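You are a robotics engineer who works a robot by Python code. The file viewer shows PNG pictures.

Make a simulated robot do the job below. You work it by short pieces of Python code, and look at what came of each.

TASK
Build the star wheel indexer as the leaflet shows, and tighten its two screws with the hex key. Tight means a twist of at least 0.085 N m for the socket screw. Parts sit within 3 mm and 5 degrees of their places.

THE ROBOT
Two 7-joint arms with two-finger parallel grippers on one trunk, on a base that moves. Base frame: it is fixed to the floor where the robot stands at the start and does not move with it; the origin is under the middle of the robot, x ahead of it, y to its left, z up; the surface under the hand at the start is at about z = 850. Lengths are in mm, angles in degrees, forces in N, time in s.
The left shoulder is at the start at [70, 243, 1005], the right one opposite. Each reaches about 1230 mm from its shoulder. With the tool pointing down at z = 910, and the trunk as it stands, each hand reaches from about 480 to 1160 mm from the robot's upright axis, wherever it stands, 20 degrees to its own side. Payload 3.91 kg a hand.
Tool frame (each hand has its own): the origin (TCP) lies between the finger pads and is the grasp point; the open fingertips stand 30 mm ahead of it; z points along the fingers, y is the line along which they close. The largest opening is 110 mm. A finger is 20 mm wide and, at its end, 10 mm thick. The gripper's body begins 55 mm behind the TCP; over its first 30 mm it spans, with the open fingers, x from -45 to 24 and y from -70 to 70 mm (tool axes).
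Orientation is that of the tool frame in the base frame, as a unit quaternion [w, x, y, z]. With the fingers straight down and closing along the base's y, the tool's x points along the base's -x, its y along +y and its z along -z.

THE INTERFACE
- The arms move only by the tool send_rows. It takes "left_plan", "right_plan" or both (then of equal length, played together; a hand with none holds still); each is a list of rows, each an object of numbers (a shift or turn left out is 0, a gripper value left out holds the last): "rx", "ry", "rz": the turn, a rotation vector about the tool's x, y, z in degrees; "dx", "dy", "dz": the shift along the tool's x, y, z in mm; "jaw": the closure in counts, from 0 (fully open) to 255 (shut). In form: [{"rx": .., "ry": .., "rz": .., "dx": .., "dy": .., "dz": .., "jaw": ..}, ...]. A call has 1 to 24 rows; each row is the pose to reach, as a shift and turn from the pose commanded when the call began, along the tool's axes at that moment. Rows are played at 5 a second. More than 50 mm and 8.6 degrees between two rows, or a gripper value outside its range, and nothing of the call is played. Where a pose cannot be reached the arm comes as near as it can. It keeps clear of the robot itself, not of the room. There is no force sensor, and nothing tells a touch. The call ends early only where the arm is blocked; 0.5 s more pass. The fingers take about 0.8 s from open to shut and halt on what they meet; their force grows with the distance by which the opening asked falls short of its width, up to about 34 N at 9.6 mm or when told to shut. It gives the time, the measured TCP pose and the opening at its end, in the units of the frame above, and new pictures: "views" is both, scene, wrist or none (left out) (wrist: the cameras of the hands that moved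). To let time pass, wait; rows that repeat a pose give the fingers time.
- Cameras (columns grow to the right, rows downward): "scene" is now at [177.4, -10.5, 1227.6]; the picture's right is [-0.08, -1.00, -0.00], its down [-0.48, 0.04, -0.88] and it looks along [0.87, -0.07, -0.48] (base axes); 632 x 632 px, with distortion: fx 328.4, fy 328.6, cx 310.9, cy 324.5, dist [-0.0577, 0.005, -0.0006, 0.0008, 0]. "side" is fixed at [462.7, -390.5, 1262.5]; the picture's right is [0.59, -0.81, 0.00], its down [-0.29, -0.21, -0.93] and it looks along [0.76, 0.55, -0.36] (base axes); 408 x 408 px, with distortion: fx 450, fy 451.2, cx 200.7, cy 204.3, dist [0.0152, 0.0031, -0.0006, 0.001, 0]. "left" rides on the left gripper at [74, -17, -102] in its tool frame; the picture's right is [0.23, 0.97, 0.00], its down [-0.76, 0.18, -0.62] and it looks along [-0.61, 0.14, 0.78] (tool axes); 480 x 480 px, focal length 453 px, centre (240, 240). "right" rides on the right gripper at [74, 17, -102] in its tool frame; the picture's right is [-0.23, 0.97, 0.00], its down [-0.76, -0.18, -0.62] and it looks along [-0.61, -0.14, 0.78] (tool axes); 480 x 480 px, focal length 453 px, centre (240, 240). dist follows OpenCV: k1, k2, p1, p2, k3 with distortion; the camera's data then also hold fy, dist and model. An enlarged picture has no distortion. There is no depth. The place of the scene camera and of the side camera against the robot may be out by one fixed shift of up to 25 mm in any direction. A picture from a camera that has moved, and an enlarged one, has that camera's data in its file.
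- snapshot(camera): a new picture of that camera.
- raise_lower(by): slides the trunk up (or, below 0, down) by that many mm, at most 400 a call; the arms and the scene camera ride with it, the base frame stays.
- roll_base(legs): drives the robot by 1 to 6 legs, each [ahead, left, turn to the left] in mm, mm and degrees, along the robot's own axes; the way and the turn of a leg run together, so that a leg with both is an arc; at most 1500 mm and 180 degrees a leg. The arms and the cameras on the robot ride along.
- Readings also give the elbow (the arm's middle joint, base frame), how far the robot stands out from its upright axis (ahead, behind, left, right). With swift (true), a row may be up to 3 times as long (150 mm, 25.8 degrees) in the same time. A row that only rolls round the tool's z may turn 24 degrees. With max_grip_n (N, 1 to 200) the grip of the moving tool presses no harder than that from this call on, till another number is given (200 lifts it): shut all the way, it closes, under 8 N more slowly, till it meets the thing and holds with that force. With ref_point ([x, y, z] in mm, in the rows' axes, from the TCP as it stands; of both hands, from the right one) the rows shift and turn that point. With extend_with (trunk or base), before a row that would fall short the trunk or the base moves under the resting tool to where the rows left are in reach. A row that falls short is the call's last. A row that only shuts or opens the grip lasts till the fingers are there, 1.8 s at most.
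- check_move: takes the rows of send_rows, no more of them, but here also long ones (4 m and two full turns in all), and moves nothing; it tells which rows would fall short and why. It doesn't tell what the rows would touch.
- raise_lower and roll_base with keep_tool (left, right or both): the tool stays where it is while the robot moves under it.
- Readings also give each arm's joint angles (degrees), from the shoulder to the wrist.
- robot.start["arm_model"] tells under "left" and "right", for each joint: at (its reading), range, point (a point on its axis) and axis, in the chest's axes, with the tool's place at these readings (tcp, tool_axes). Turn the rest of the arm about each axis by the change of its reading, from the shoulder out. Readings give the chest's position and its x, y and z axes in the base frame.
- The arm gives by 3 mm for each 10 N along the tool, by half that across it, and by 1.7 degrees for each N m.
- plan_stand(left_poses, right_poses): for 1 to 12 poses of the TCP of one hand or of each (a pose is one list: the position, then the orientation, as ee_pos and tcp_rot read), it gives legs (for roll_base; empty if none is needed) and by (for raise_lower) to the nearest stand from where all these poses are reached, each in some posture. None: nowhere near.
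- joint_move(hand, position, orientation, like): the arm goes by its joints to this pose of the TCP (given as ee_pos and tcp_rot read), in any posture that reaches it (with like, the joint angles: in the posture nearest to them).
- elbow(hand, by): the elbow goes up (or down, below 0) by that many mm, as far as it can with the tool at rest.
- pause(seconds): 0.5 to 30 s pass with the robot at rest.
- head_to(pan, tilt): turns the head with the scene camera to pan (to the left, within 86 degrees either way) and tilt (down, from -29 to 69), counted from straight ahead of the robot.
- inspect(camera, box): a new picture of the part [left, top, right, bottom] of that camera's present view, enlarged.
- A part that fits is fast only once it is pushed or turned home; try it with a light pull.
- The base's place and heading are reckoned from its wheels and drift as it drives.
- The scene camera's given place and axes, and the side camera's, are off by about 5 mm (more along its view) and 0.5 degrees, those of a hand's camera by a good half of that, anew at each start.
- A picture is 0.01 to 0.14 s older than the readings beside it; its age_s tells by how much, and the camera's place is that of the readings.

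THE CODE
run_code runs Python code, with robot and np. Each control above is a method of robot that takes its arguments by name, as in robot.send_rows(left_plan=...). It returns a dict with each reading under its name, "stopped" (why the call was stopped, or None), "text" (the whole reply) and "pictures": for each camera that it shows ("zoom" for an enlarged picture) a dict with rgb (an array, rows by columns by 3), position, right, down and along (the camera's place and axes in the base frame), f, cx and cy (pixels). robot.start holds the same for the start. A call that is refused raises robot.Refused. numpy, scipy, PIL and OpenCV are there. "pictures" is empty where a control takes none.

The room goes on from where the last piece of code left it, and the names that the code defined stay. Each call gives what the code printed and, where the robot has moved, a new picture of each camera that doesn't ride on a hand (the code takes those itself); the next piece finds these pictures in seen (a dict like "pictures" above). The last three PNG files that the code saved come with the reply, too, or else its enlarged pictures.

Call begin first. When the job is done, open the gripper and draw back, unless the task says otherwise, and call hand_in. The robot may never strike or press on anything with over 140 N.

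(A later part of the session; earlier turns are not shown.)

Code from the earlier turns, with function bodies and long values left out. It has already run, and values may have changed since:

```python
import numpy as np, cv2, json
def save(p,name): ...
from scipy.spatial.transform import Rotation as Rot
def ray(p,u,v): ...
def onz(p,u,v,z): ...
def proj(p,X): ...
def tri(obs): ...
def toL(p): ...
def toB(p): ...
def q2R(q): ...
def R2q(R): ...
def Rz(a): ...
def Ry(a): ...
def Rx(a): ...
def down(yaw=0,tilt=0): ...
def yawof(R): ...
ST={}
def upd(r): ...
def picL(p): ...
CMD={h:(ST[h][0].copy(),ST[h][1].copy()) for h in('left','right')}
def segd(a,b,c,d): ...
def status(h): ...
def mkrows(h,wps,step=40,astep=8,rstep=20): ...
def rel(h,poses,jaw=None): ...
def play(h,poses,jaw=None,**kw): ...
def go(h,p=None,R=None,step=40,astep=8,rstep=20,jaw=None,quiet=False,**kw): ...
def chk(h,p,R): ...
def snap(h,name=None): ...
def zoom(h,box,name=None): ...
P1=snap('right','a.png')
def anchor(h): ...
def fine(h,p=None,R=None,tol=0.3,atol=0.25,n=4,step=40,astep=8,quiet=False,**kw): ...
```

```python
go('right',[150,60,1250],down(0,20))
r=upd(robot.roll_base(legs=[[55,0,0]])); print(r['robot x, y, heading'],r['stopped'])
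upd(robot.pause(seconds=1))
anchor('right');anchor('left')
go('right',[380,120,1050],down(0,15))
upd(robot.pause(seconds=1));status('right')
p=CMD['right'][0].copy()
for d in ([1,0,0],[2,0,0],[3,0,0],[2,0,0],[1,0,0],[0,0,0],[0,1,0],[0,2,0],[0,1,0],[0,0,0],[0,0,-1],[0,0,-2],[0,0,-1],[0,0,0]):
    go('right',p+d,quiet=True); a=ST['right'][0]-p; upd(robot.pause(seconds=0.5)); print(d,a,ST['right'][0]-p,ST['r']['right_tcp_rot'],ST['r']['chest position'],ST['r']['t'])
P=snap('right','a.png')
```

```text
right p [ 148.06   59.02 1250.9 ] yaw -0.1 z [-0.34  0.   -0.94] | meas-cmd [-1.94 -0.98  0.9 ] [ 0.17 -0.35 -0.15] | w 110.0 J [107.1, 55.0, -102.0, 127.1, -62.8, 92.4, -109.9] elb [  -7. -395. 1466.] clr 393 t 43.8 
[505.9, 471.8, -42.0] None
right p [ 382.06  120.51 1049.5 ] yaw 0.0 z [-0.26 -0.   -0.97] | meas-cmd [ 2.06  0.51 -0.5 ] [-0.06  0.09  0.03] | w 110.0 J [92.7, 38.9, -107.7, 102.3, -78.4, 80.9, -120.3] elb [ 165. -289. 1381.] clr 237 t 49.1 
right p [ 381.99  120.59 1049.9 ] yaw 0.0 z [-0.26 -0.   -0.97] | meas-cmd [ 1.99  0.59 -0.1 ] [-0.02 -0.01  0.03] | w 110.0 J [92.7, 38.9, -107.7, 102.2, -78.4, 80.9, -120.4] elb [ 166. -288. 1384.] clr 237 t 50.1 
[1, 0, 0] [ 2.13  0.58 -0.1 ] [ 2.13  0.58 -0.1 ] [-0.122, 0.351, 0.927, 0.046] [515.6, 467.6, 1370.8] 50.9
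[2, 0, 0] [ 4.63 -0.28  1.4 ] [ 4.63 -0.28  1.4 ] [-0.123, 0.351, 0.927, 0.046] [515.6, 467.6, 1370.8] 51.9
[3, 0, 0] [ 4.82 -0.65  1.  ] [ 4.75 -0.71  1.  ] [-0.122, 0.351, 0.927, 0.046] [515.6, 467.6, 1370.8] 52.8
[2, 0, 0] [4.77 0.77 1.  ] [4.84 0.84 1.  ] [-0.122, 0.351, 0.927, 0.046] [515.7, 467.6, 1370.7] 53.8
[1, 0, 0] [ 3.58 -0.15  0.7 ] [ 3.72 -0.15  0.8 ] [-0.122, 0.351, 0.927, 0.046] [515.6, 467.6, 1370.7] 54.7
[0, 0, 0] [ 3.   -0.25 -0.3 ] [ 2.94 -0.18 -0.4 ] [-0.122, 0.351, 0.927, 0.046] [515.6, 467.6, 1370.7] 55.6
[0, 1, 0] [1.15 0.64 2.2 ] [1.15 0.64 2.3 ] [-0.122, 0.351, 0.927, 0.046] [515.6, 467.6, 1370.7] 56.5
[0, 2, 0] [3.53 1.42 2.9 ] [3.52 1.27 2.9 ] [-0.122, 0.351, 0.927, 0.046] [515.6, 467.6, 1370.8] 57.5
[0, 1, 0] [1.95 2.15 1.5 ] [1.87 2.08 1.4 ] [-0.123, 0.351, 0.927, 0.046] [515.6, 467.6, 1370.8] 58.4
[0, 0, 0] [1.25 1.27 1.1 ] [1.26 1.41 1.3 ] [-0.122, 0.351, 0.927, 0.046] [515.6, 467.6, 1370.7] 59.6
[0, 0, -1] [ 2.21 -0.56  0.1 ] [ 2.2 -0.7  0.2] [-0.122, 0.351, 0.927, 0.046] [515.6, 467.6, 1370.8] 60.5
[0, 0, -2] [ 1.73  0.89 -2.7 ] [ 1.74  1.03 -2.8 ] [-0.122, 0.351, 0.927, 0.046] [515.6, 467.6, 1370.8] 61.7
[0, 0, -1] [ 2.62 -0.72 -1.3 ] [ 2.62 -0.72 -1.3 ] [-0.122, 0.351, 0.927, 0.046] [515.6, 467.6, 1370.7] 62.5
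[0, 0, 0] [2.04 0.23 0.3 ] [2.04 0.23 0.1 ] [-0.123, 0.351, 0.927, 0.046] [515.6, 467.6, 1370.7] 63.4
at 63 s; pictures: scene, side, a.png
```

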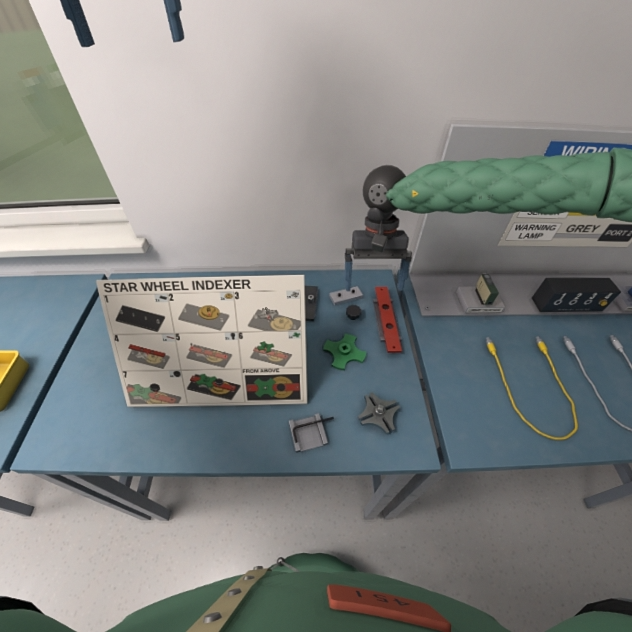

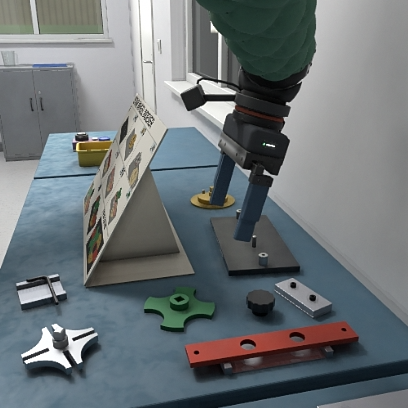

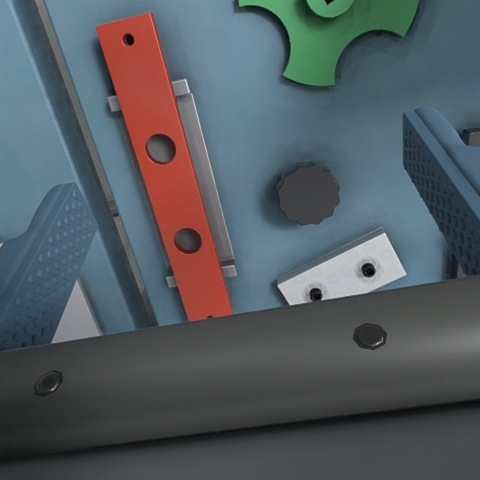

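```python
def gray(p): return cv2.cvtColor(p['rgb'],cv2.COLOR_RGB2GRAY).astype(np.float32)
def match(img,tpl):
    m=cv2.matchTemplate(img,tpl,cv2.TM_CCOEFF_NORMED); _,s,_,(x,y)=cv2.minMaxLoc(m)
    def sub(a,b,c): return 0.5*(a-c)/(a-2*b+c)
    dx=sub(*m[y,x-1:x+2]) if 0<x<m.shape[1]-1 else 0; dy=sub(*m[y-1:y+2,x]) if 0<y<m.shape[0]-1 else 0
    return x+dx,y+dy,s
box=[300,200,420,320]
Z0=zoom('right',box,'a.png'); print({k:v for k,v in Z0.items() if k not in('rgb','tool')})
T=gray(Z0)[200:330,200:340]
X0=onz(Z0,270,265,865)
Zf=zoom('right',[360,90,480,210]);Tf=gray(Zf)[40:200,150:330]
for d in ([1,0,0],[2,0,0],[3,0,0],[2,0,0],[1,0,0],[0,0,0],[0,1,0],[0,2,0],[0,1,0],[0,0,0],[0,0.3,0],[0,0.6,0],[0,0,0]):
    go('right',p+d,quiet=True); upd(robot.pause(seconds=0.5)); Z=zoom('right',box)
    x,y,s=match(gray(Z),T)
    print(d,'meas',ST['right'][0]-p,'cam',Z['position']-Z0['position'],'pix-based',X0-onz(Z0,x+70,y+65,865),round(s,2))
```

```text
{'position': array([ 337.  ,  136.73, 1168.5 ]), 'right': array([ 0.22,  0.97, -0.06]), 'down': array([ 0.9 , -0.18,  0.4 ]), 'along': array([ 0.38, -0.14, -0.91]), 'f': 1811.1, 'cx': -240.0, 'cy': 160.0, 'age_s': 0.033, 'hand': 'right'}
[1, 0, 0] meas [2.33 0.36 1.3 ] cam [1.37 0.41 0.6 ] pix-based [1.46 0.67 0.  ] 1.0
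[2, 0, 0] meas [ 3.76 -0.65  1.4 ] cam [ 1.72  0.32 -0.1 ] pix-based [2.44 0.18 0.  ] 1.0
[3, 0, 0] meas [ 3.76 -0.65  1.4 ] cam [ 1.72  0.32 -0.1 ] pix-based [2.47 0.15 0.  ] 1.0
[2, 0, 0] meas [3.55 0.64 1.2 ] cam [ 0.88  0.51 -0.2 ] pix-based [1.49 0.65 0.  ] 1.0
[1, 0, 0] meas [ 2.17 -1.12  1.5 ] cam [ 1.59 -0.59  0.6 ] pix-based [1.09 0.26 0.  ] 1.0
[0, 0, 0] meas [ 1.19 -0.92  0.8 ] cam [-0.24 -1.54 -1.1 ] pix-based [-0.43  0.04  0.  ] 1.0
[0, 1, 0] meas [ 1.37 -0.36  0.4 ] cam [-0.06 -0.99 -1.5 ] pix-based [-0.47  0.56  0.  ] 1.0
[0, 2, 0] meas [ 0.37  1.82 -0.3 ] cam [-0.27  1.36  0.5 ] pix-based [-0.9   2.77  0.  ] 1.0
[0, 1, 0] meas [ 1.19  1.35 -0.4 ] cam [-1.19  1.35 -2.1 ] pix-based [-0.93  1.73  0.  ] 1.0
[0, 0, 0] meas [ 1.63 -0.66  0.5 ] cam [-0.76 -0.8  -1.8 ] pix-based [-0.38  0.36  0.  ] 1.0
[0, 0.3, 0] meas [ 1.63 -0.66  0.5 ] cam [-0.76 -0.8  -1.8 ] pix-based [-0.37  0.4   0.  ] 1.0
[0, 0.6, 0] meas [ 1.63 -0.66  0.5 ] cam [-0.76 -0.8  -1.8 ] pix-based [-0.39  0.38  0.  ] 1.0
[0, 0, 0] meas [ 1.63 -0.66  0.5 ] cam [-0.76 -0.8  -1.8 ] pix-based [-0.4   0.35  0.  ] 1.0
at 76 s; pictures: scene, side, a.png
```

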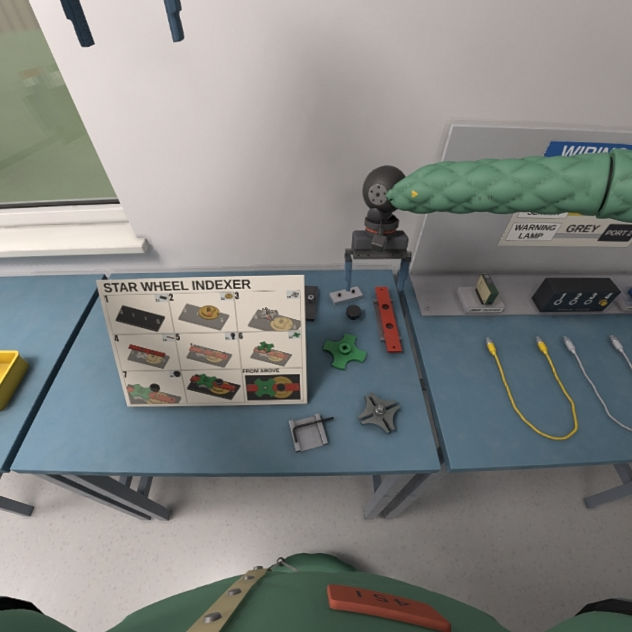

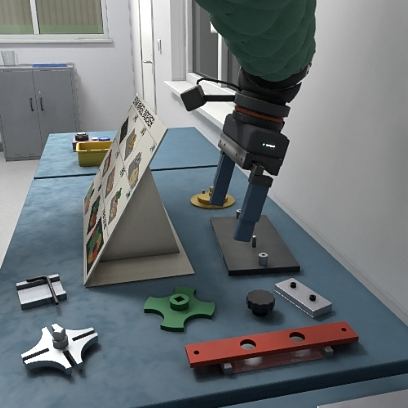

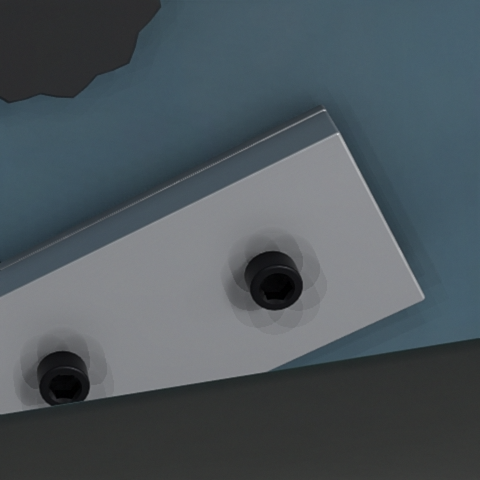

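```python
V={}
def settle(h):
    upd(robot.pause(seconds=0.5))
anchor('right')
go('right',[470,170,1100],down(0,20)); settle('right'); V['r1']=snap('right')
go('right',[470,300,1100],down(0,20)); settle('right'); V['r2']=snap('right','a.png')
go('right',[470,400,1100],down(0,20)); settle('right'); V['r3']=snap('right','b.png')
```

```text
right p [ 469.79  171.96 1097.7 ] yaw 0.1 z [-0.34 -0.   -0.94] | meas-cmd [-0.21  1.96 -2.3 ] [-0.02 -0.06  0.11] | w 110.0 J [93.8, 29.3, -104.7, 86.1, -69.9, 88.9, -126.7] elb [ 212. -209. 1393.] clr 300 t 77.6 
right p [ 468.97  302.22 1100.1 ] yaw 0.1 z [-0.34 -0.   -0.94] | meas-cmd [-1.03  2.22  0.1 ] [-0.02 -0.06  0.11] | w 110.0 J [93.2, 18.1, -103.7, 80.7, -68.0, 87.7, -121.2] elb [ 248. -112. 1389.] clr 259 t 80.0 
right p [ 470.03  399.43 1098.4 ] yaw 0.0 z [-0.34 -0.   -0.94] | meas-cmd [ 0.03 -0.57 -1.6 ] [-0.08  0.04  0.01] | w 110.0 J [91.7, 9.1, -101.9, 73.5, -67.7, 88.4, -118.8] elb [ 265.  -29. 1377.] clr 239 t 81.6
at 82 s; pictures: scene, side, a.png, b.png
```

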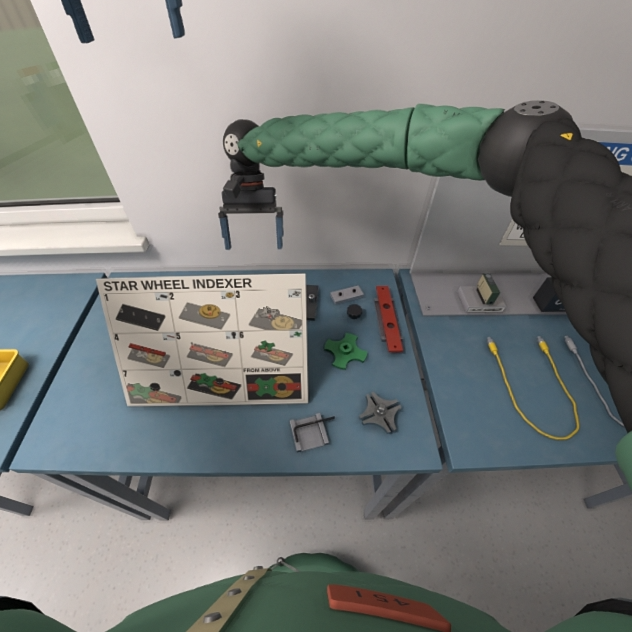

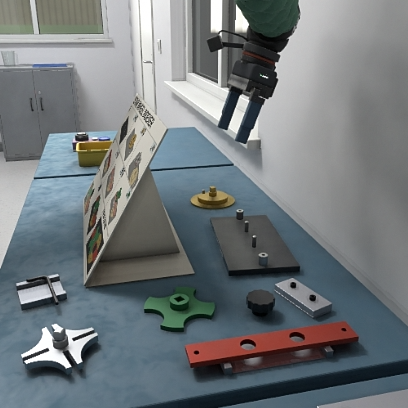

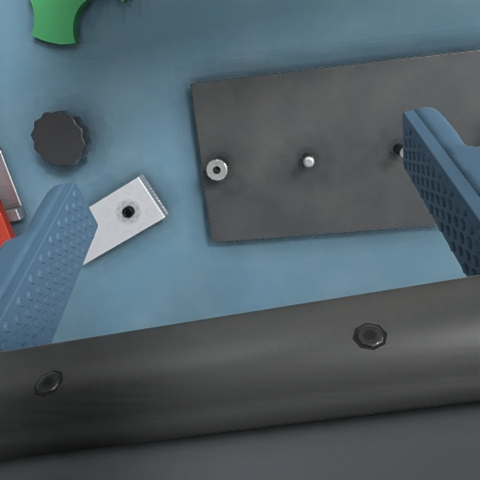

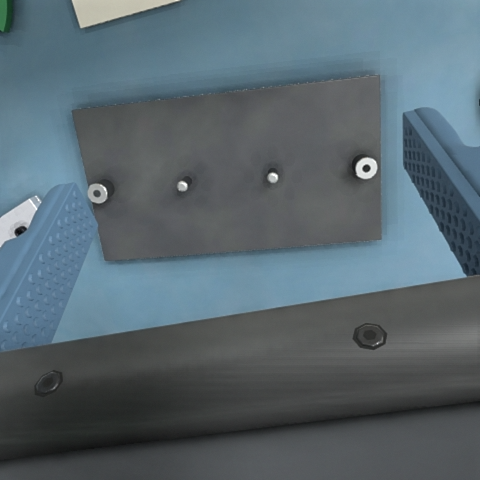

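```python
import time
def hires(h,k=3,rows=2):
    s=480//k; img=np.zeros((480*rows,480*k,3),np.uint8); first=None
    for j in range(rows):
        for i in range(k):
            z=zoom(h,[i*s,j*s,(i+1)*s,(j+1)*s]); img[j*480:(j+1)*480,i*480:(i+1)*480]=z['rgb']
            if first is None: first=z
    first=dict(first); first['rgb']=img; first['cmd']=(CMD[h][0].copy(),CMD[h][1].copy()); return first
def ortho(p,c,z,size=100,res=6,grid=10,marks=()):
    sx,sy=(size,size) if np.isscalar(size) else size
    nx,ny=int(sx*res),int(sy*res)
    X=c[0]+(nx/2-0.5-np.arange(nx))/res; Y=c[1]+(ny/2-0.5-np.arange(ny))/res
    G=np.stack([*np.meshgrid(X,Y,indexing='ij'),np.full((nx,ny),z)],-1)
    uv=proj(p,G.reshape(-1,3)).reshape(nx,ny,2).astype(np.float32)+PIXOFF
    im=cv2.remap(p['rgb'],uv[...,0],uv[...,1],cv2.INTER_CUBIC)
    if grid:
        im=im.copy()
        for x in np.arange(np.ceil(X[-1]/grid)*grid,X[0],grid):
            r=int(round((X[0]-x)*res)); cv2.line(im,(0,r),(8,r),(255,255,0),1); cv2.putText(im,'%d'%x,(10,r+4),0,0.35,(255,255,0),1)
            for y in np.arange(np.ceil(Y[-1]/grid)*grid,Y[0],grid):
                cv2.circle(im,(int(round((Y[0]-y)*res)),r),1,(255,255,0),-1)
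        for y in np.arange(np.ceil(Y[-1]/grid)*grid,Y[0],grid):
            q=int(round((Y[0]-y)*res)); cv2.line(im,(q,0),(q,8),(255,255,0),1); cv2.putText(im,'%d'%y,(q-10,20),0,0.35,(255,255,0),1)
    for m in marks:
        q=(int(round((Y[0]-m[1])*res*16)),int(round((X[0]-m[0])*res*16)))
        cv2.circle(im,q,int((m[2] if len(m)>2 else 0.3)*res*16),(255,0,255),1,cv2.LINE_AA,4)
    return im
PIXOFF=0
t0=time.time(); V['r3']=hires('right'); print(time.time()-t0,{k:v for k,v in V['r3'].items() if k not in('rgb','tool')})
save(V['r3'],'a.png')
chk('right',[470,620,1080],down(0,15))
go('right',[470,520,1090],down(0,20)); settle('right'); V['r4']=hires('right')
go('right',[460,630,1050],down(0,15)); settle('right'); V['r5']=hires('right'); save(V['r5'],'b.png')
```

```text
2.516970634460449 {'position': array([ 434.2 ,  416.99, 1218.7 ]), 'right': array([ 0.21,  0.97, -0.08]), 'down': array([ 0.93, -0.18,  0.33]), 'along': array([ 0.3 , -0.14, -0.94]), 'f': 1358.3, 'cx': 720.0, 'cy': 720.0, 'age_s': 0.038, 'hand': 'right', 'cmd': (array([ 470.,  400., 1100.]), array([[-0.94,  0.  , -0.34],
       [-0.  ,  1.  , -0.  ],
       [ 0.34, -0.  , -0.94]]))}
every row is in reach
right p [ 470.4   520.19 1090.  ] yaw 0.0 z [-0.34 -0.   -0.94] | meas-cmd [0.4  0.19 0.  ] [-0.08  0.04  0.01] | w 110.0 J [90.1, -3.6, -101.4, 60.4, -66.9, 89.2, -118.8] elb [ 265.   94. 1364.] clr 218 t 83.3 
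right p [ 461.7   629.18 1049.9 ] yaw 0.1 z [-0.26 -0.01 -0.97] | meas-cmd [ 1.7  -0.82 -0.1 ] [-0.38 -0.03  0.07] | w 110.0 J [87.1, -15.8, -102.8, 47.5, -71.1, 86.2, -119.2] elb [ 237.  207. 1332.] clr 178 t 84.8
at 85 s; pictures: scene, side, a.png, b.png
```

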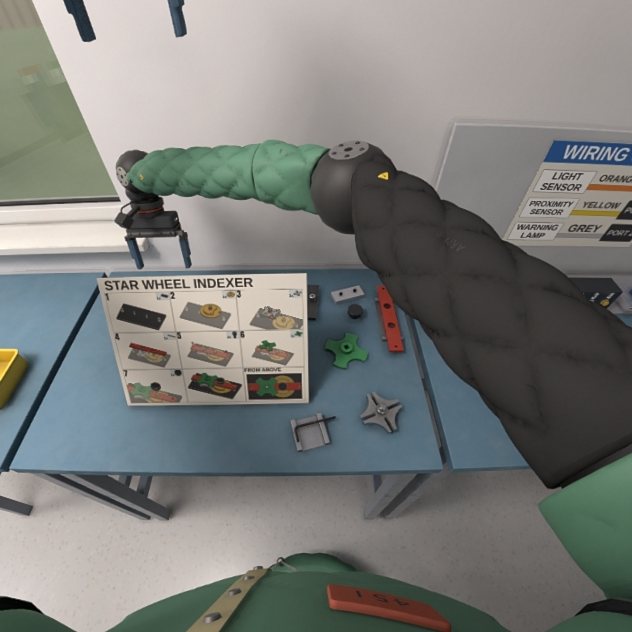

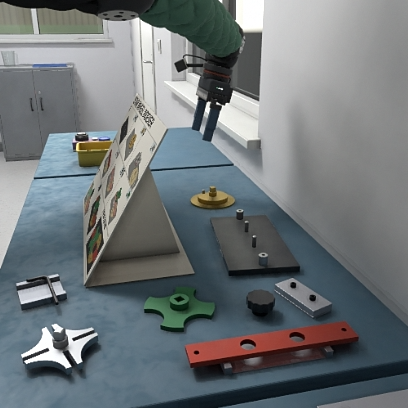

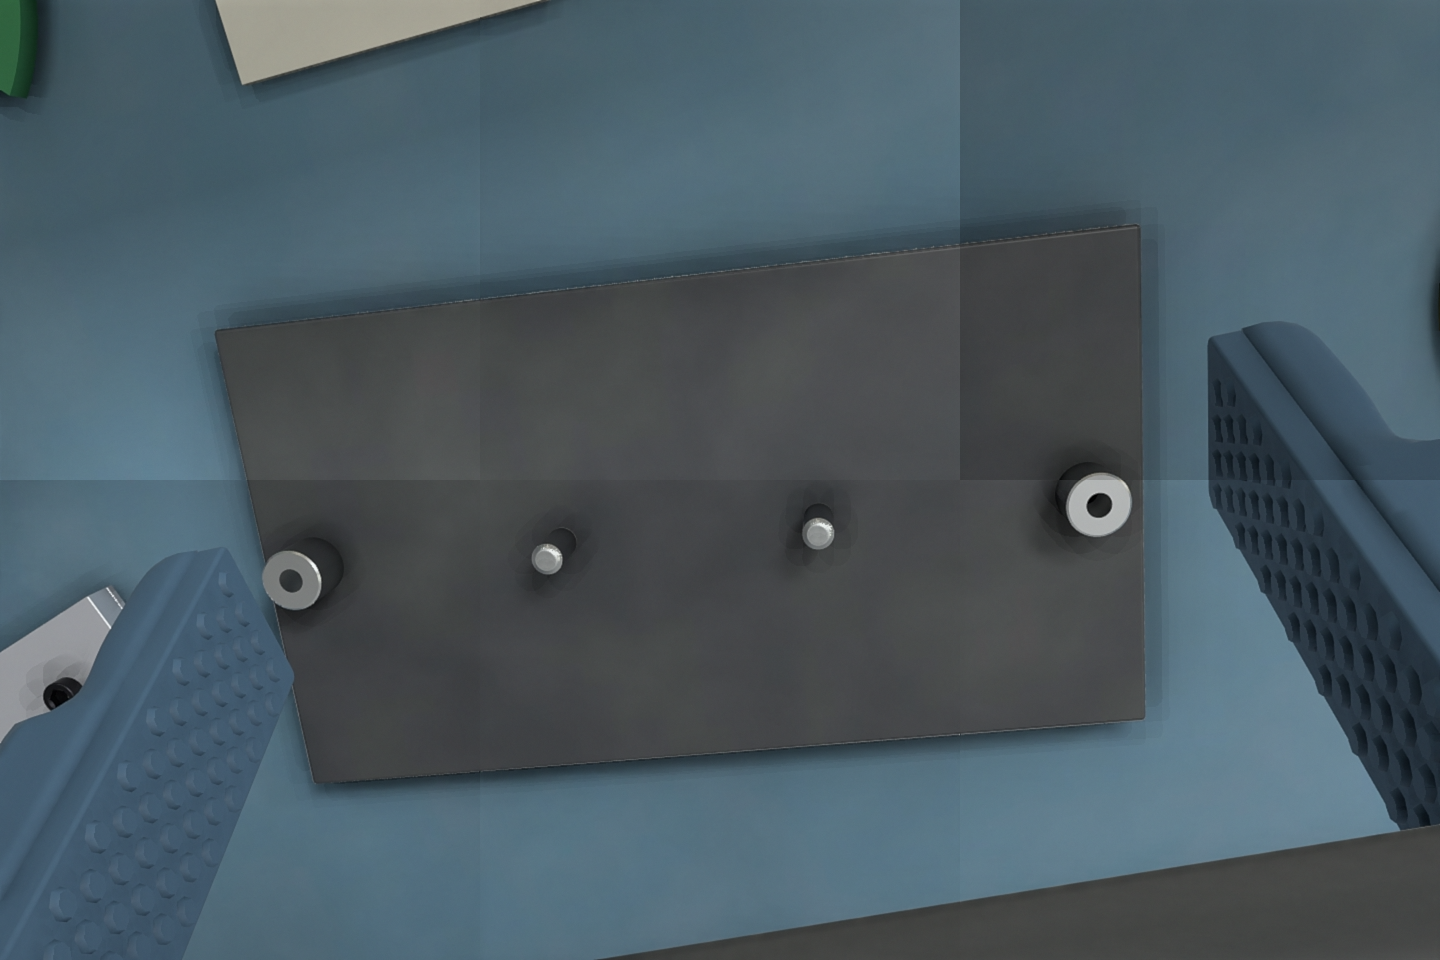

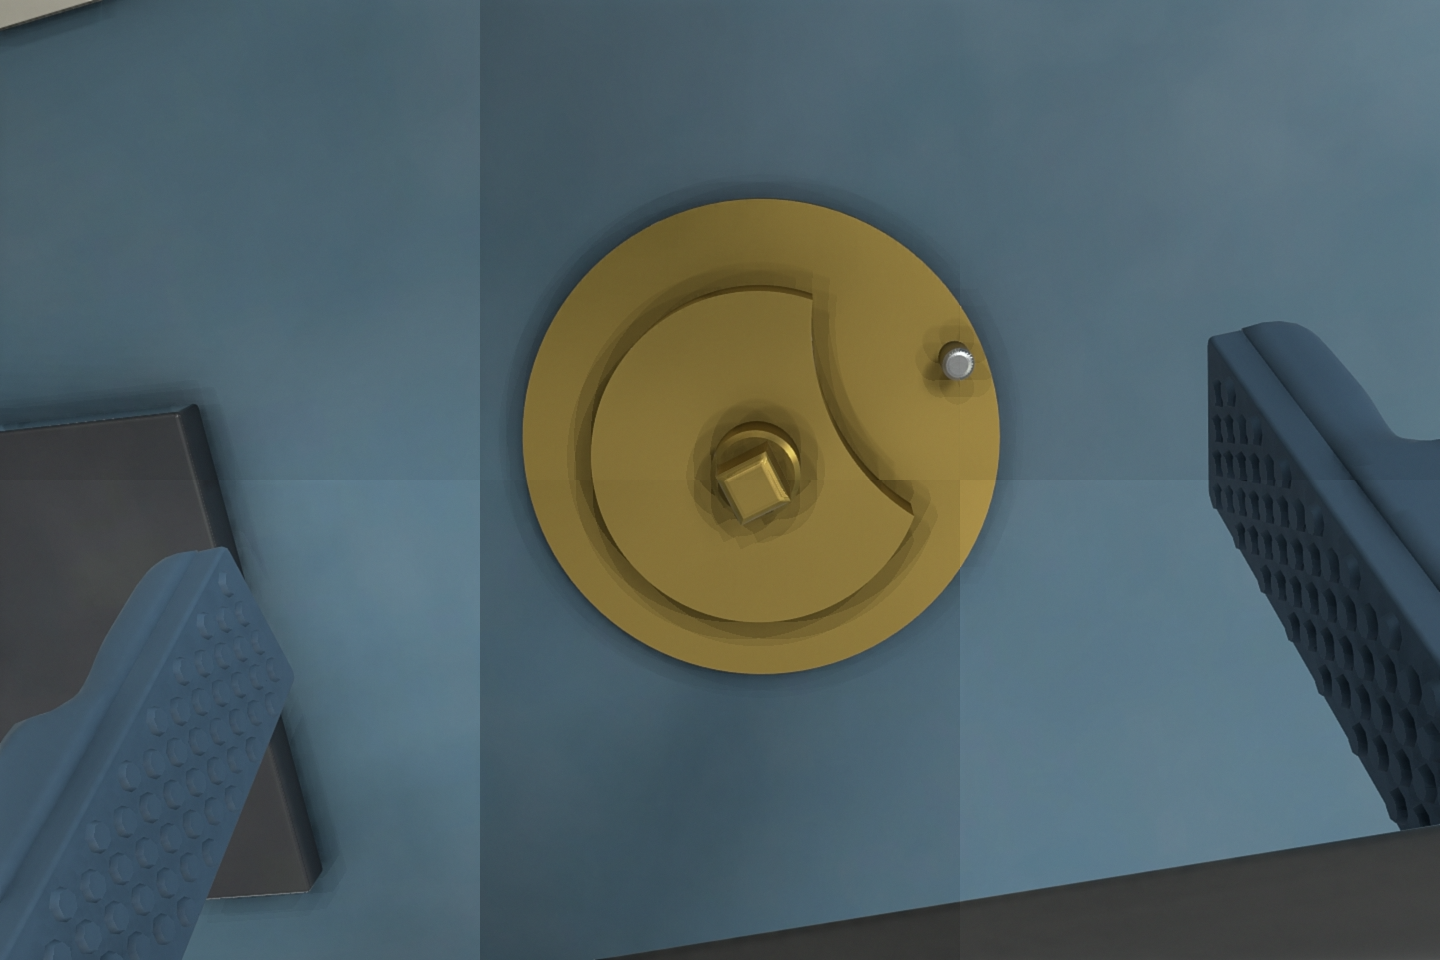

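```python
go('right',[470,400,1100],down(0,20),quiet=True)
views={'r6':([470,380,1060],down(30,15)),'r7':([450,380,1020],down(0,5)),'r8':([470,400,1070],down(-45,15)),'r9':([480,420,1070],down(-90,15)),'r10':([490,400,1070],down(-135,15)),'r11':([500,380,1070],down(-180,12)),'r12':([480,470,1000],down(-90,0)),'r13':([490,380,1100],down(0,32))}
for k,(p,R) in views.items():
    go('right',p,R); settle('right'); V[k]=hires('right')
def sheet(ims,name,cols=3,sc=1/3):
    ims=[cv2.resize(i['rgb'] if isinstance(i,dict) else i,None,fx=sc,fy=sc,interpolation=cv2.INTER_AREA) for i in ims]
    hh=max(i.shape[0] for i in ims);ww=max(i.shape[1] for i in ims)
    out=np.zeros((hh*int(np.ceil(len(ims)/cols)),ww*cols,3),np.uint8)
    for n,i in enumerate(ims): out[n//cols*hh:n//cols*hh+i.shape[0],n%cols*ww:n%cols*ww+i.shape[1]]=i
    save(out,name)
sheet([V[k] for k in ['r4']+list(views)],'a.png')
```

```text
right p [ 469.93  381.58 1059.9 ] yaw 29.9 z [-0.22 -0.13 -0.97] | meas-cmd [-0.07  1.58 -0.1 ] [-0.12 -0.06 -0.06] | w 110.0 J [91.8, 8.8, -105.3, 76.0, -76.4, 87.8, -145.4] elb [ 264.  -25. 1371.] clr 210 t 88.1 
right p [ 449.7   382.11 1021.  ] yaw -0.1 z [-0.09  0.   -1.  ] | meas-cmd [-0.3   2.11  1.  ] [ 0.07  0.3  -0.13] | w 110.0 J [90.6, 12.8, -106.8, 84.5, -83.2, 74.8, -110.5] elb [ 260.  -62. 1358.] clr 171 t 89.7 
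right p [ 469.26  401.81 1072.4 ] yaw -45.0 z [-0.18  0.18 -0.97] | meas-cmd [-0.74  1.81  2.4 ] [-0.17  0.11 -0.04] | w 110.0 J [91.4, 13.5, -103.3, 80.8, -72.5, 72.1, -72.4] elb [ 258.  -67. 1369.] clr 218 t 91.9 
right p [ 479.79  421.14 1070.4 ] yaw -89.9 z [-0.    0.26 -0.97] | meas-cmd [-0.21  1.14  0.4 ] [0.03 0.02 0.13] | w 110.0 J [95.0, 13.3, -108.0, 84.5, -77.5, 59.6, -23.5] elb [ 256.  -66. 1397.] clr 210 t 94.1 
right p [ 490.27  401.31 1070.7 ] yaw -135.0 z [ 0.18  0.18 -0.97] | meas-cmd [0.27 1.31 0.7 ] [-0.03  0.04 -0.03] | w 110.0 J [100.5, 12.8, -115.2, 88.7, -86.9, 54.3, 30.0] elb [ 253.  -64. 1445.] clr 203 t 96.3 
right p [ 498.74  381.16 1069.3 ] yaw -180.0 z [ 0.21 -0.   -0.98] | meas-cmd [-1.26  1.16 -0.7 ] [-0.24 -0.    0.01] | w 110.0 J [103.7, 9.6, -119.7, 87.0, -87.1, 60.6, 75.9] elb [ 255.  -34. 1472.] clr 207 t 98.4 
right p [478.27 471.61 999.9 ] yaw -89.8 z [-0. -0. -1.] | meas-cmd [-1.73  1.61 -0.1 ] [-0.06  0.15  0.17] | w 110.0 J [93.1, 1.6, -113.6, 74.2, -80.6, 68.0, -20.6] elb [ 269.   44. 1377.] clr 170 t 101.8 
right p [ 490.13  380.49 1099.9 ] yaw 0.2 z [-0.53 -0.   -0.85] | meas-cmd [ 0.13  0.49 -0.1 ] [-0.03  0.01  0.19] | w 110.0 J [87.7, 7.4, -97.0, 63.6, -62.9, 100.4, -123.8] elb [ 267.   -8. 1340.] clr 240 t 105.1
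at 106 s; pictures: scene, side, a.png
```

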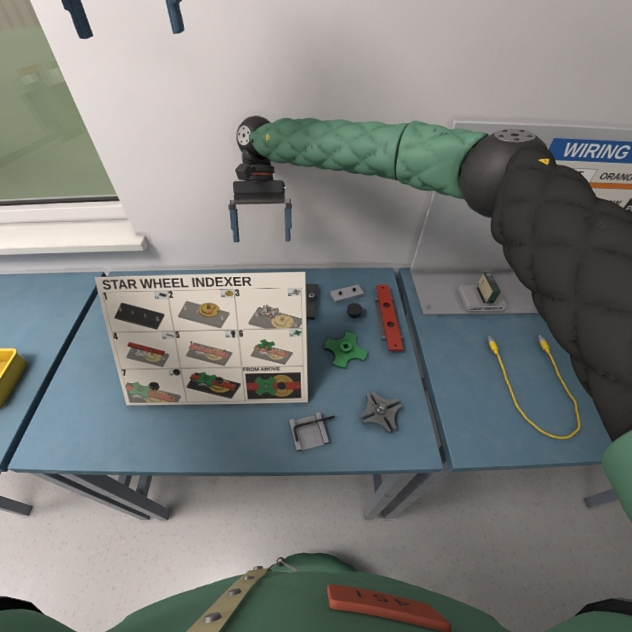

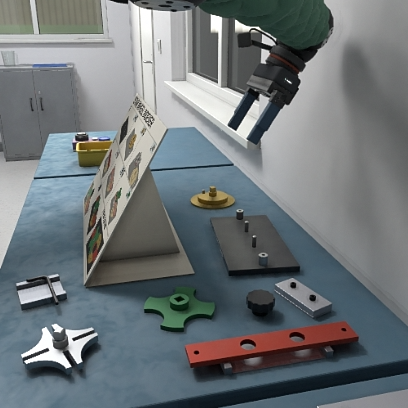

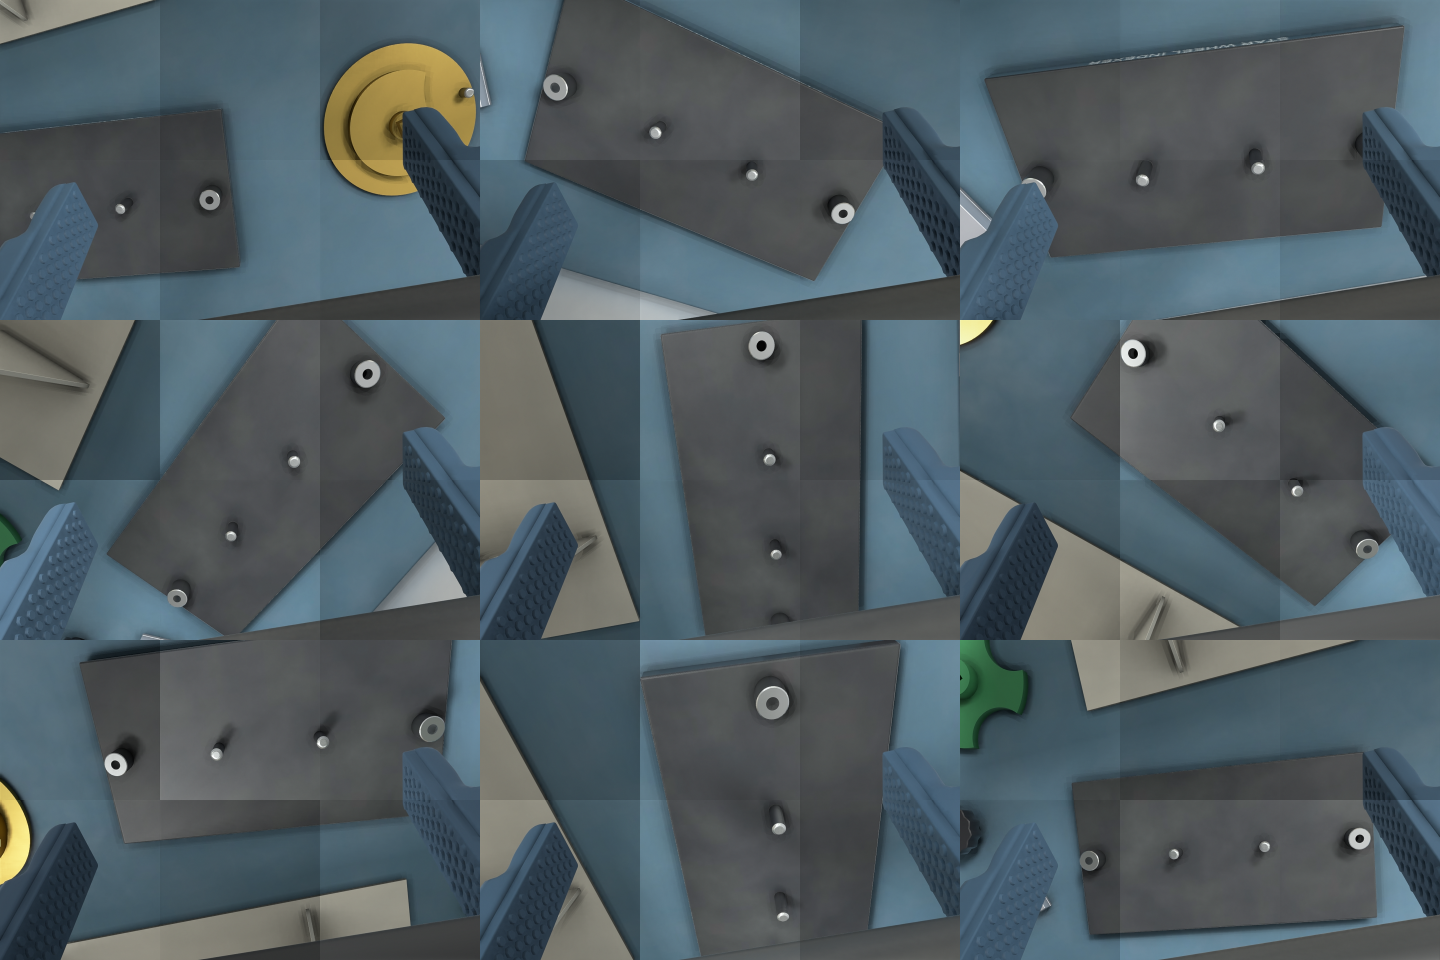

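```python
from scipy.optimize import least_squares
from scipy.ndimage import map_coordinates, gaussian_filter
def camR(p):
    U,_,Vt=np.linalg.svd(np.stack([p['right'],p['down'],p['along']],1)); return U@Vt
for k,p in V.items():
    t,R=p['tool']; print(k,R.T@(p['position']-t),Rot.from_matrix(R.T@camR(p)).as_rotvec(degrees=True), (R.T@(p['position']-p['cmd'][0]) if 'cmd' in p else ''))
def chan(p,ch='gray',sig=0.8):
    key='_c'+ch+str(sig)
    if key not in p:
        a=p['rgb'].astype(np.float32)
        g={'gray':lambda:a.mean(2),'log':lambda:60*np.log(a.mean(2)+8),'rb':lambda:200*(a[...,0]-a[...,2])/(a.sum(2)+30),'rg':lambda:200*(a[...,0]-a[...,1])/(a.sum(2)+30),'g':lambda:200*(2*a[...,1]-a[...,0]-a[...,2])/(a.sum(2)+30)}[ch]()
        p[key]=gaussian_filter(g,sig)
    return p[key]
def edges(p,P,N,w,pol=0,ch='gray',n=41):
    """search along 3D normals N (+-w mm) for strongest edge; returns 3D points, strength"""
    g=chan(p,ch); s=np.linspace(-w,w,n); Q=P[:,None]+N[:,None]*s[None,:,None]
    uv=proj(p,Q.reshape(-1,3))-0.5; ok=((uv[:,0]>1)&(uv[:,0]<g.shape[1]-2)&(uv[:,1]>1)&(uv[:,1]<g.shape[0]-2)).reshape(len(P),n).all(1)
    I=map_coordinates(g,[uv[:,1],uv[:,0]],order=1,mode='nearest').reshape(len(P),n)
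    G=np.gradient(I,s,axis=1); G=np.abs(G) if pol==0 else G*pol
    i=np.clip(G.argmax(1),1,n-2); ar=np.arange(len(P)); a,b,c=G[ar,i-1],G[ar,i],G[ar,i+1]
    d=np.clip(0.5*(a-c)/np.minimum(a-2*b+c,-1e-6),-1,1)
    return P+N*(s[i]+d*(s[1]-s[0]))[:,None], b*ok
def fitcircle(p,c,z,r,w=1.5,pol=0,arc=(0,360),ch='gray',fixr=False,it=3,n=90):
    c=np.array(c[:2],float)
    for k in range(it):
        a=np.radians(np.linspace(*arc,n,endpoint=False)); N=np.stack([np.cos(a),np.sin(a),0*a],1)
        E,s=edges(p,np.r_[c,z]+r*N,N,w if k==0 else max(w/2,0.5),pol,ch); m=s>0.25*np.percentile(s,75)
        f=lambda x:np.linalg.norm(E[m,:2]-x[:2],axis=1)-(r if fixr else x[2])
        x=least_squares(f,np.r_[c,r],loss='cauchy',f_scale=0.12).x; res=f(x); c=x[:2]; r=r if fixr else x[2]
    return np.r_[c,z],round(float(r),2),round(float(np.median(np.abs(res))),3)
PIXOFF=-0.5
# picks (sheet pixels)
picks={'r4':{'pinL':(120,208),'postL':(209,200),'cFL':(218,112),'cBL':(235,269)},
'r6':{'postR':(75,88),'pinR':(175,132),'pinL':(271,175),'postL':(363,213),'cBR':(43,160),'cBL':(334,281)},
'r7':{'pinR':(182,180),'pinL':(298,168),'cFR':(25,80),'cFL':(444,27),'cBR':(91,258),'cBL':(421,227)},
'r8':{'postR':(177,278),'pinR':(231,216),'pinL':(294,141),'postL':(367,54),'cFR':(106,233),'cBL':(444,98)},
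'r9':{'pinR':(296,234),'pinL':(289,140),'postL':(281,25),'cFL':(180,14)},
'r10':{'postR':(407,229),'pinR':(337,171),'pinL':(259,105),'postL':(173,33),'cFL':(111,98),'cFR':(354,285)},
'r11':{'postR':(432,89),'pinR':(322,102),'pinL':(216,114),'postL':(115,125),'cBL':(79,23),'cFL':(124,203)},
'r12':{'pinR':(303,276),'pinL':(299,189),'postL':(292,63),'cFL':(161,38),'cBL':(420,4)},
'r13':{'postR':(129,221),'pinR':(214,214),'pinL':(305,207),'postL':(399,199),'cFR':(112,144),'cBR':(129,294),'cBL':(416,277)},
'r3':{'postR':(97,193),'pinR':(182.3,186.3),'pinL':(272.7,177.7),'postL':(366.3,168.3),'cFR':(72,111),'cFL':(380,75.5),'cBR':(105,261),'cBL':(381.6,239.5)}}
F={}
for n in ['postR','pinR','pinL','postL','cFR','cFL','cBR','cBL']:
    X,res=tri([(V[k],3*v[n][0]+1.5,3*v[n][1]+1.5) for k,v in picks.items() if n in v]); F[n]=X; print(n,X,res)
```

```text
r1 [  73.97   16.37 -102.42] [-27.35 -34.59  98.67] 
r2 [  73.85   16.11 -101.19] [-27.41 -34.52  98.74] 
r3 [  73.89   17.03 -101.28] [-27.37 -34.49  98.75] [ 74.12  17.01 -99.39]
r4 [  73.68   16.28 -102.63] [-27.3  -34.44  98.74] [  73.71   16.85 -102.94]
r5 [  75.21   17.88 -101.6 ] [-27.49 -34.62  98.68] [  74.04   18.96 -100.99]
r6 [  73.81   16.94 -101.28] [-27.35 -34.64  98.86] [  73.16   18.52 -101.15]
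r7 [  74.38   15.33 -101.86] [-27.14 -34.48  98.7 ] [  74.78   17.44 -103.02]
r8 [  72.7    15.79 -100.07] [-27.51 -34.5   98.78] [  75.18   16.25 -101.89]
r9 [  73.21   17.17 -102.74] [-27.32 -34.71  98.77] [  74.75   16.78 -102.64]
r10 [  73.03   16.82 -101.29] [-27.45 -34.48  98.85] [  74.42   15.9  -101.75]
r11 [  75.06   17.24 -101.58] [-27.28 -34.52  98.79] [  74.12   16.03 -101.48]
r12 [  73.12   17.46 -103.15] [-27.41 -34.49  98.58] [  74.74   15.59 -103.45]
r13 [  73.63   17.96 -101.38] [-27.35 -34.44  98.78] [  73.7    18.74 -101.22]
postR [484.39 267.19 885.06] [1.33, 1.6, 2.25, 2.41, 1.62, 1.1]
pinR [491.28 334.21 885.5 ] [1.52, 1.98, 1.44, 1.02, 2.13, 3.21, 1.57, 1.38, 0.88]
pinL [498.57 402.37 885.25] [0.86, 2.27, 1.73, 1.54, 1.48, 1.93, 3.12, 1.33, 1.48, 0.76]
postL [505.7  470.91 882.29] [0.86, 2.04, 2.16, 1.31, 1.76, 3.04, 1.72, 1.94, 1.14]
cFR [420.24 259.25 866.38] [1.41, 1.64, 3.12, 1.9, 0.6]
cFL [444.46 491.51 865.1 ] [1.9, 2.66, 1.94, 1.0, 2.68, 1.77, 1.22]
cBR [546.19 243.93 864.37] [0.59, 0.3, 0.1, 0.93]
cBL [570.36 477.36 863.74] [2.41, 1.18, 1.32, 2.02, 3.75, 2.39, 0.79, 0.41]
at 106 s; pictures: none, as the robot has not moved
```

```python
MN={}
def nominal(h,pics):
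    t=np.mean([p['tool'][1].T@(p['position']-p['tool'][0]) for p in pics],0)
    R=Rot.from_matrix([p['tool'][1].T@camR(p) for p in pics]).mean().as_matrix(); MN[h]=(t,R); print(t)
nominal('right',list(V.values()))
MN['right']=(np.array([74,17,-102.])*0.5+0.5*MN['right'][0],MN['right'][1])
def toolest(p):
    tn,Rn=MN[p['hand']]; t1,R1=p['tool']; pos,Rc=p.get('raw',(p['position'],camR(p)))
    R=Rot.from_matrix([R1,Rc@Rn.T]).mean().as_matrix()
    return 0.5*(t1+pos-R@tn),R
def setcam(p,t,R,M):
    if 'raw' not in p: p['raw']=(p['position'].copy(),camR(p))
    Rc=R@M[1]; p['position']=t+R@M[0]; p['right'],p['down'],p['along']=Rc.T; p['T']=(t,R); return p
def fitline(p,A,B,w=1.0,pol=0,ch='log',n=30):
    d=(B-A)/np.linalg.norm(B-A); nn=np.array([-d[1],d[0],0]); P=A+(B-A)*np.linspace(0,1,n)[:,None]
    E,s=edges(p,P,np.tile(nn,(n,1)),w,pol,ch); m=s>0.25*np.percentile(s,75)
    u=(E-A)@d;v=(E-A)@nn
    x=least_squares(lambda x:x[0]+x[1]*u[m]-v[m],[np.median(v[m]),0],loss='cauchy',f_scale=0.1).x
    return A+nn*x[0],B+nn*(x[0]+x[1]*np.linalg.norm(B-A))
OBS=[]
for k,v in picks.items():
    p=V[k]
    for n,(u,w_) in v.items():
        u,w_=3*u+1.5,3*w_+1.5; X=onz(p,u,w_,F[n][2])
        if n.startswith('post'):
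            c,r,e=fitcircle(p,X,X[2],3.0,1.3,+1,ch='log'); c2,r2,e2=fitcircle(p,c,X[2],8,1.0,-1,ch='log')
            uv=proj(p,0.5*(c+c2)); OBS.append((k,n,uv,0.7)); print(k,n,r,e,r2,e2,c2-c)
        elif n.startswith('pin'):
            c,r,e=fitcircle(p,X,X[2],3.7,1.2,-1,ch='log'); uv=proj(p,c); OBS.append((k,n,uv,1.5)); print(k,n,r,e)
        else: OBS.append((k,n,np.array([u,w_]),3.0))
def BA(OBS,V,F,h,fixF=False):
    ks=sorted({o[0] for o in OBS}); ns=sorted({o[1] for o in OBS}); T0={k:toolest(V[k]) for k in ks}
    def unpack(x):
        M=(MN[h][0]+x[:3],MN[h][1]@Rot.from_rotvec(x[3:6],degrees=True).as_matrix())
        T={k:(T0[k][0]+x[6+6*i:9+6*i],Rot.from_rotvec(x[9+6*i:12+6*i],degrees=True).as_matrix()@T0[k][1]) for i,k in enumerate(ks)}
        G={n:F[n]+(0 if fixF else x[6+6*len(ks)+3*i:][:3]) for i,n in enumerate(ns)}
        return M,T,G
    def f(x):
        M,T,G=unpack(x); out=[x[:3]/4,x[3:6]/0.5]
        for i,k in enumerate(ks):
            out+= [x[6+6*i:9+6*i]/0.45,x[9+6*i:12+6*i]/0.07]; setcam(V[k],*T[k],M)
        for k,n,uv,s in OBS: out.append((proj(V[k],G[n])-uv)/s)
        return np.concatenate(out)
    s=least_squares(f,np.zeros(6+6*len(ks)+(0 if fixF else 3*len(ns))),loss='soft_l1'); res=f(s.x); M,T,G=unpack(s.x)
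    sd=np.sqrt(np.diag(np.linalg.inv(s.jac.T@s.jac)))
    print('mount',s.x[:6],'sd',sd[:6],'rms',np.sqrt(np.mean(res**2)))
    for i,k in enumerate(ks): print(k,s.x[6+6*i:12+6*i],[(o[1],round(float(np.linalg.norm(proj(V[k],G[o[1]])-o[2])),1)) for o in OBS if o[0]==k])
    return M,G
MT={}
MT['right'],F=BA(OBS,V,F,'right')
for n in F: print(n,F[n])
print(MT['right'][0])
```

```text
[  73.81   16.8  -101.73]
r4 pinL 4.0 0.048
r4 postL 2.98 0.045 7.92 0.039 [-0.15  0.2   0.  ]
r6 postR 3.03 0.021 7.8 0.032 [-0.1   0.22  0.  ]
r6 pinR 3.96 0.026
r6 pinL 3.95 0.026
r6 postL 2.95 0.024 7.8 0.049 [-0.19 -0.24  0.  ]
r7 pinR 3.96 0.046
r7 pinL 3.94 0.033
r8 postR 3.0 0.036 7.85 0.046 [-0.04  0.36  0.  ]
r8 pinR 3.97 0.04
r8 pinL 3.97 0.025
r8 postL 2.96 0.025 7.88 0.033 [-0.17 -0.1   0.  ]
r9 pinR 4.0 0.041
r9 pinL 3.99 0.035
r9 postL 2.94 0.023 7.93 0.03 [-0.01 -0.03  0.  ]
r10 postR 3.02 0.023 7.82 0.038 [0.13 0.29 0.  ]
r10 pinR 3.96 0.033
r10 pinL 3.96 0.026
r10 postL 2.93 0.021 7.77 0.061 [ 0.24 -0.24  0.  ]
r11 postR 3.05 0.028 7.8 0.038 [0.18 0.19 0.  ]
r11 pinR 3.96 0.029
r11 pinL 3.65 0.121
r11 postL 2.94 0.02 7.78 0.073 [ 0.18 -0.33  0.  ]
r12 pinR 3.99 0.047
r12 pinL 3.98 0.036
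r12 postL 3.09 0.016 7.8 0.077 [0.04 0.35 0.  ]
r13 postR 3.03 0.033 7.86 0.044 [0.05 0.27 0.  ]
r13 pinR 3.99 0.039
r13 pinL 3.97 0.04
r13 postL 2.9 0.034 7.87 0.036 [-0.03 -0.24  0.  ]
r3 postR 3.0 0.03 7.83 0.057 [-0.01  0.3   0.  ]
r3 pinR 3.97 0.038
r3 pinL 3.97 0.037
r3 postL 2.93 0.043 7.87 0.038 [-0.18 -0.14  0.  ]
mount [ 2.22  1.31 -1.14 -0.11  0.22 -0.03] sd [1.   0.81 1.9  0.18 0.15 0.21] rms 0.5250702056091777
r10 [ 0.01 -0.04  0.2  -0.01  0.   -0.04] [('postR', 0.2), ('pinR', 0.3), ('pinL', 0.3), ('postL', 0.1), ('cFL', 3.6), ('cFR', 0.9)]
r11 [-0.02  0.   -0.16 -0.   -0.   -0.02] [('postR', 0.2), ('pinR', 0.3), ('pinL', 1.6), ('postL', 0.4), ('cBL', 1.2), ('cFL', 0.7)]
r12 [ 0.26 -0.07 -0.13 -0.   -0.01  0.02] [('pinR', 0.6), ('pinL', 0.6), ('postL', 0.1), ('cFL', 2.1), ('cBL', 2.4)]
r13 [-0.09  0.18  0.08  0.02  0.01  0.  ] [('postR', 0.1), ('pinR', 0.2), ('pinL', 0.2), ('postL', 0.1), ('cFR', 2.2), ('cBR', 0.5), ('cBL', 1.6)]
r3 [ 0.3   0.06  0.31 -0.01 -0.03  0.01] [('postR', 0.2), ('pinR', 0.2), ('pinL', 0.4), ('postL', 0.3), ('cFR', 1.2), ('cFL', 1.6), ('cBR', 2.7), ('cBL', 1.5)]
r4 [-0.07 -0.23  0.08 -0.02  0.01  0.  ] [('pinL', 0.4), ('postL', 0.5), ('cFL', 7.9), ('cBL', 12.2)]
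r6 [ 0.19  0.07  0.55  0.   -0.02  0.03] [('postR', 0.3), ('pinR', 0.2), ('pinL', 0.2), ('postL', 0.4), ('cBR', 4.2), ('cBL', 0.6)]
r7 [-0.35 -0.15 -0.23 -0.01  0.02 -0.02] [('pinR', 0.3), ('pinL', 0.5), ('cFR', 1.3), ('cFL', 0.2), ('cBR', 2.5), ('cBL', 0.7)]
r8 [ 0.14  0.25 -0.45  0.04 -0.01  0.01] [('postR', 0.5), ('pinR', 0.1), ('pinL', 0.1), ('postL', 0.2), ('cFR', 3.7), ('cBL', 2.5)]
r9 [-0.52 -0.05 -0.15 -0.01  0.03  0.  ] [('pinR', 0.4), ('pinL', 0.4), ('postL', 0.2), ('cFL', 3.7)]
cBL [571.66 480.5  861.24]
cBR [547.2  244.37 862.1 ]
cFL [444.33 493.6  861.23]
cFR [420.21 257.75 861.27]
pinL [499.27 403.43 882.53]
pinR [492.08 334.18 882.86]
postL [506.43 472.88 879.19]
postR [484.95 264.85 879.66]
[  76.13   18.21 -103.  ]
at 106 s; pictures: none, as the robot has not moved
```

```python
def fixcam(p):
    t,R=toolest(p); return setcam(p,t,R,MT[p['hand']])
def look(h,k=3,rows=2):
    settle(h); return fixcam(hires(h,k,rows))
def toolcam(p):
    """the picture with its camera given in the tool frame"""
    q={k:v for k,v in p.items() if k not in('raw',)}; return setcam(q,np.zeros(3),np.eye(3),MT[p['hand']])
tc=toolcam(V['r3'])
for c in ([10,55,30],[-10,55,30],[10,-55,30],[-10,-55,30]): print(c,proj(tc,c))
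go('right',[480,560,1100],down(-60,10),quiet=True)
go('right',[480,640,1030],down(-147,5)); V['y1']=look('right')
go('right',[480,680,1010],down(-90,0)); V['y2']=look('right')
fixcam(V['r5'])
sheet([V['y1'],V['y2']],'a.png',2,0.5)
Zs=zoom('side',[180,170,248,238],'b.png')
```

```text
[10, 55, 30] [1212.23  336.71]
[-10, 55, 30] [1212.91  504.24]
[10, -55, 30] [219.92 545.63]
[-10, -55, 30] [293.13 682.55]
right p [ 479.4   640.71 1031.9 ] yaw -146.8 z [ 0.08  0.04 -1.  ] | meas-cmd [-0.6   0.71  1.9 ] [-0.29 -0.15  0.22] | w 110.0 J [94.8, -15.7, -116.1, 57.1, -74.1, 65.6, 35.8] elb [ 237.  201. 1390.] clr 178 t 110.5 
right p [ 479.99  681.55 1009.9 ] yaw -89.8 z [-0. -0. -1.] | meas-cmd [-0.01  1.55 -0.1 ] [-0.1   0.05  0.17] | w 110.0 J [86.7, -21.7, -108.2, 43.1, -80.0, 75.8, -26.6] elb [ 217.  258. 1325.] clr 149 t 113.2
at 114 s; pictures: scene, side, a.png, b.png
```

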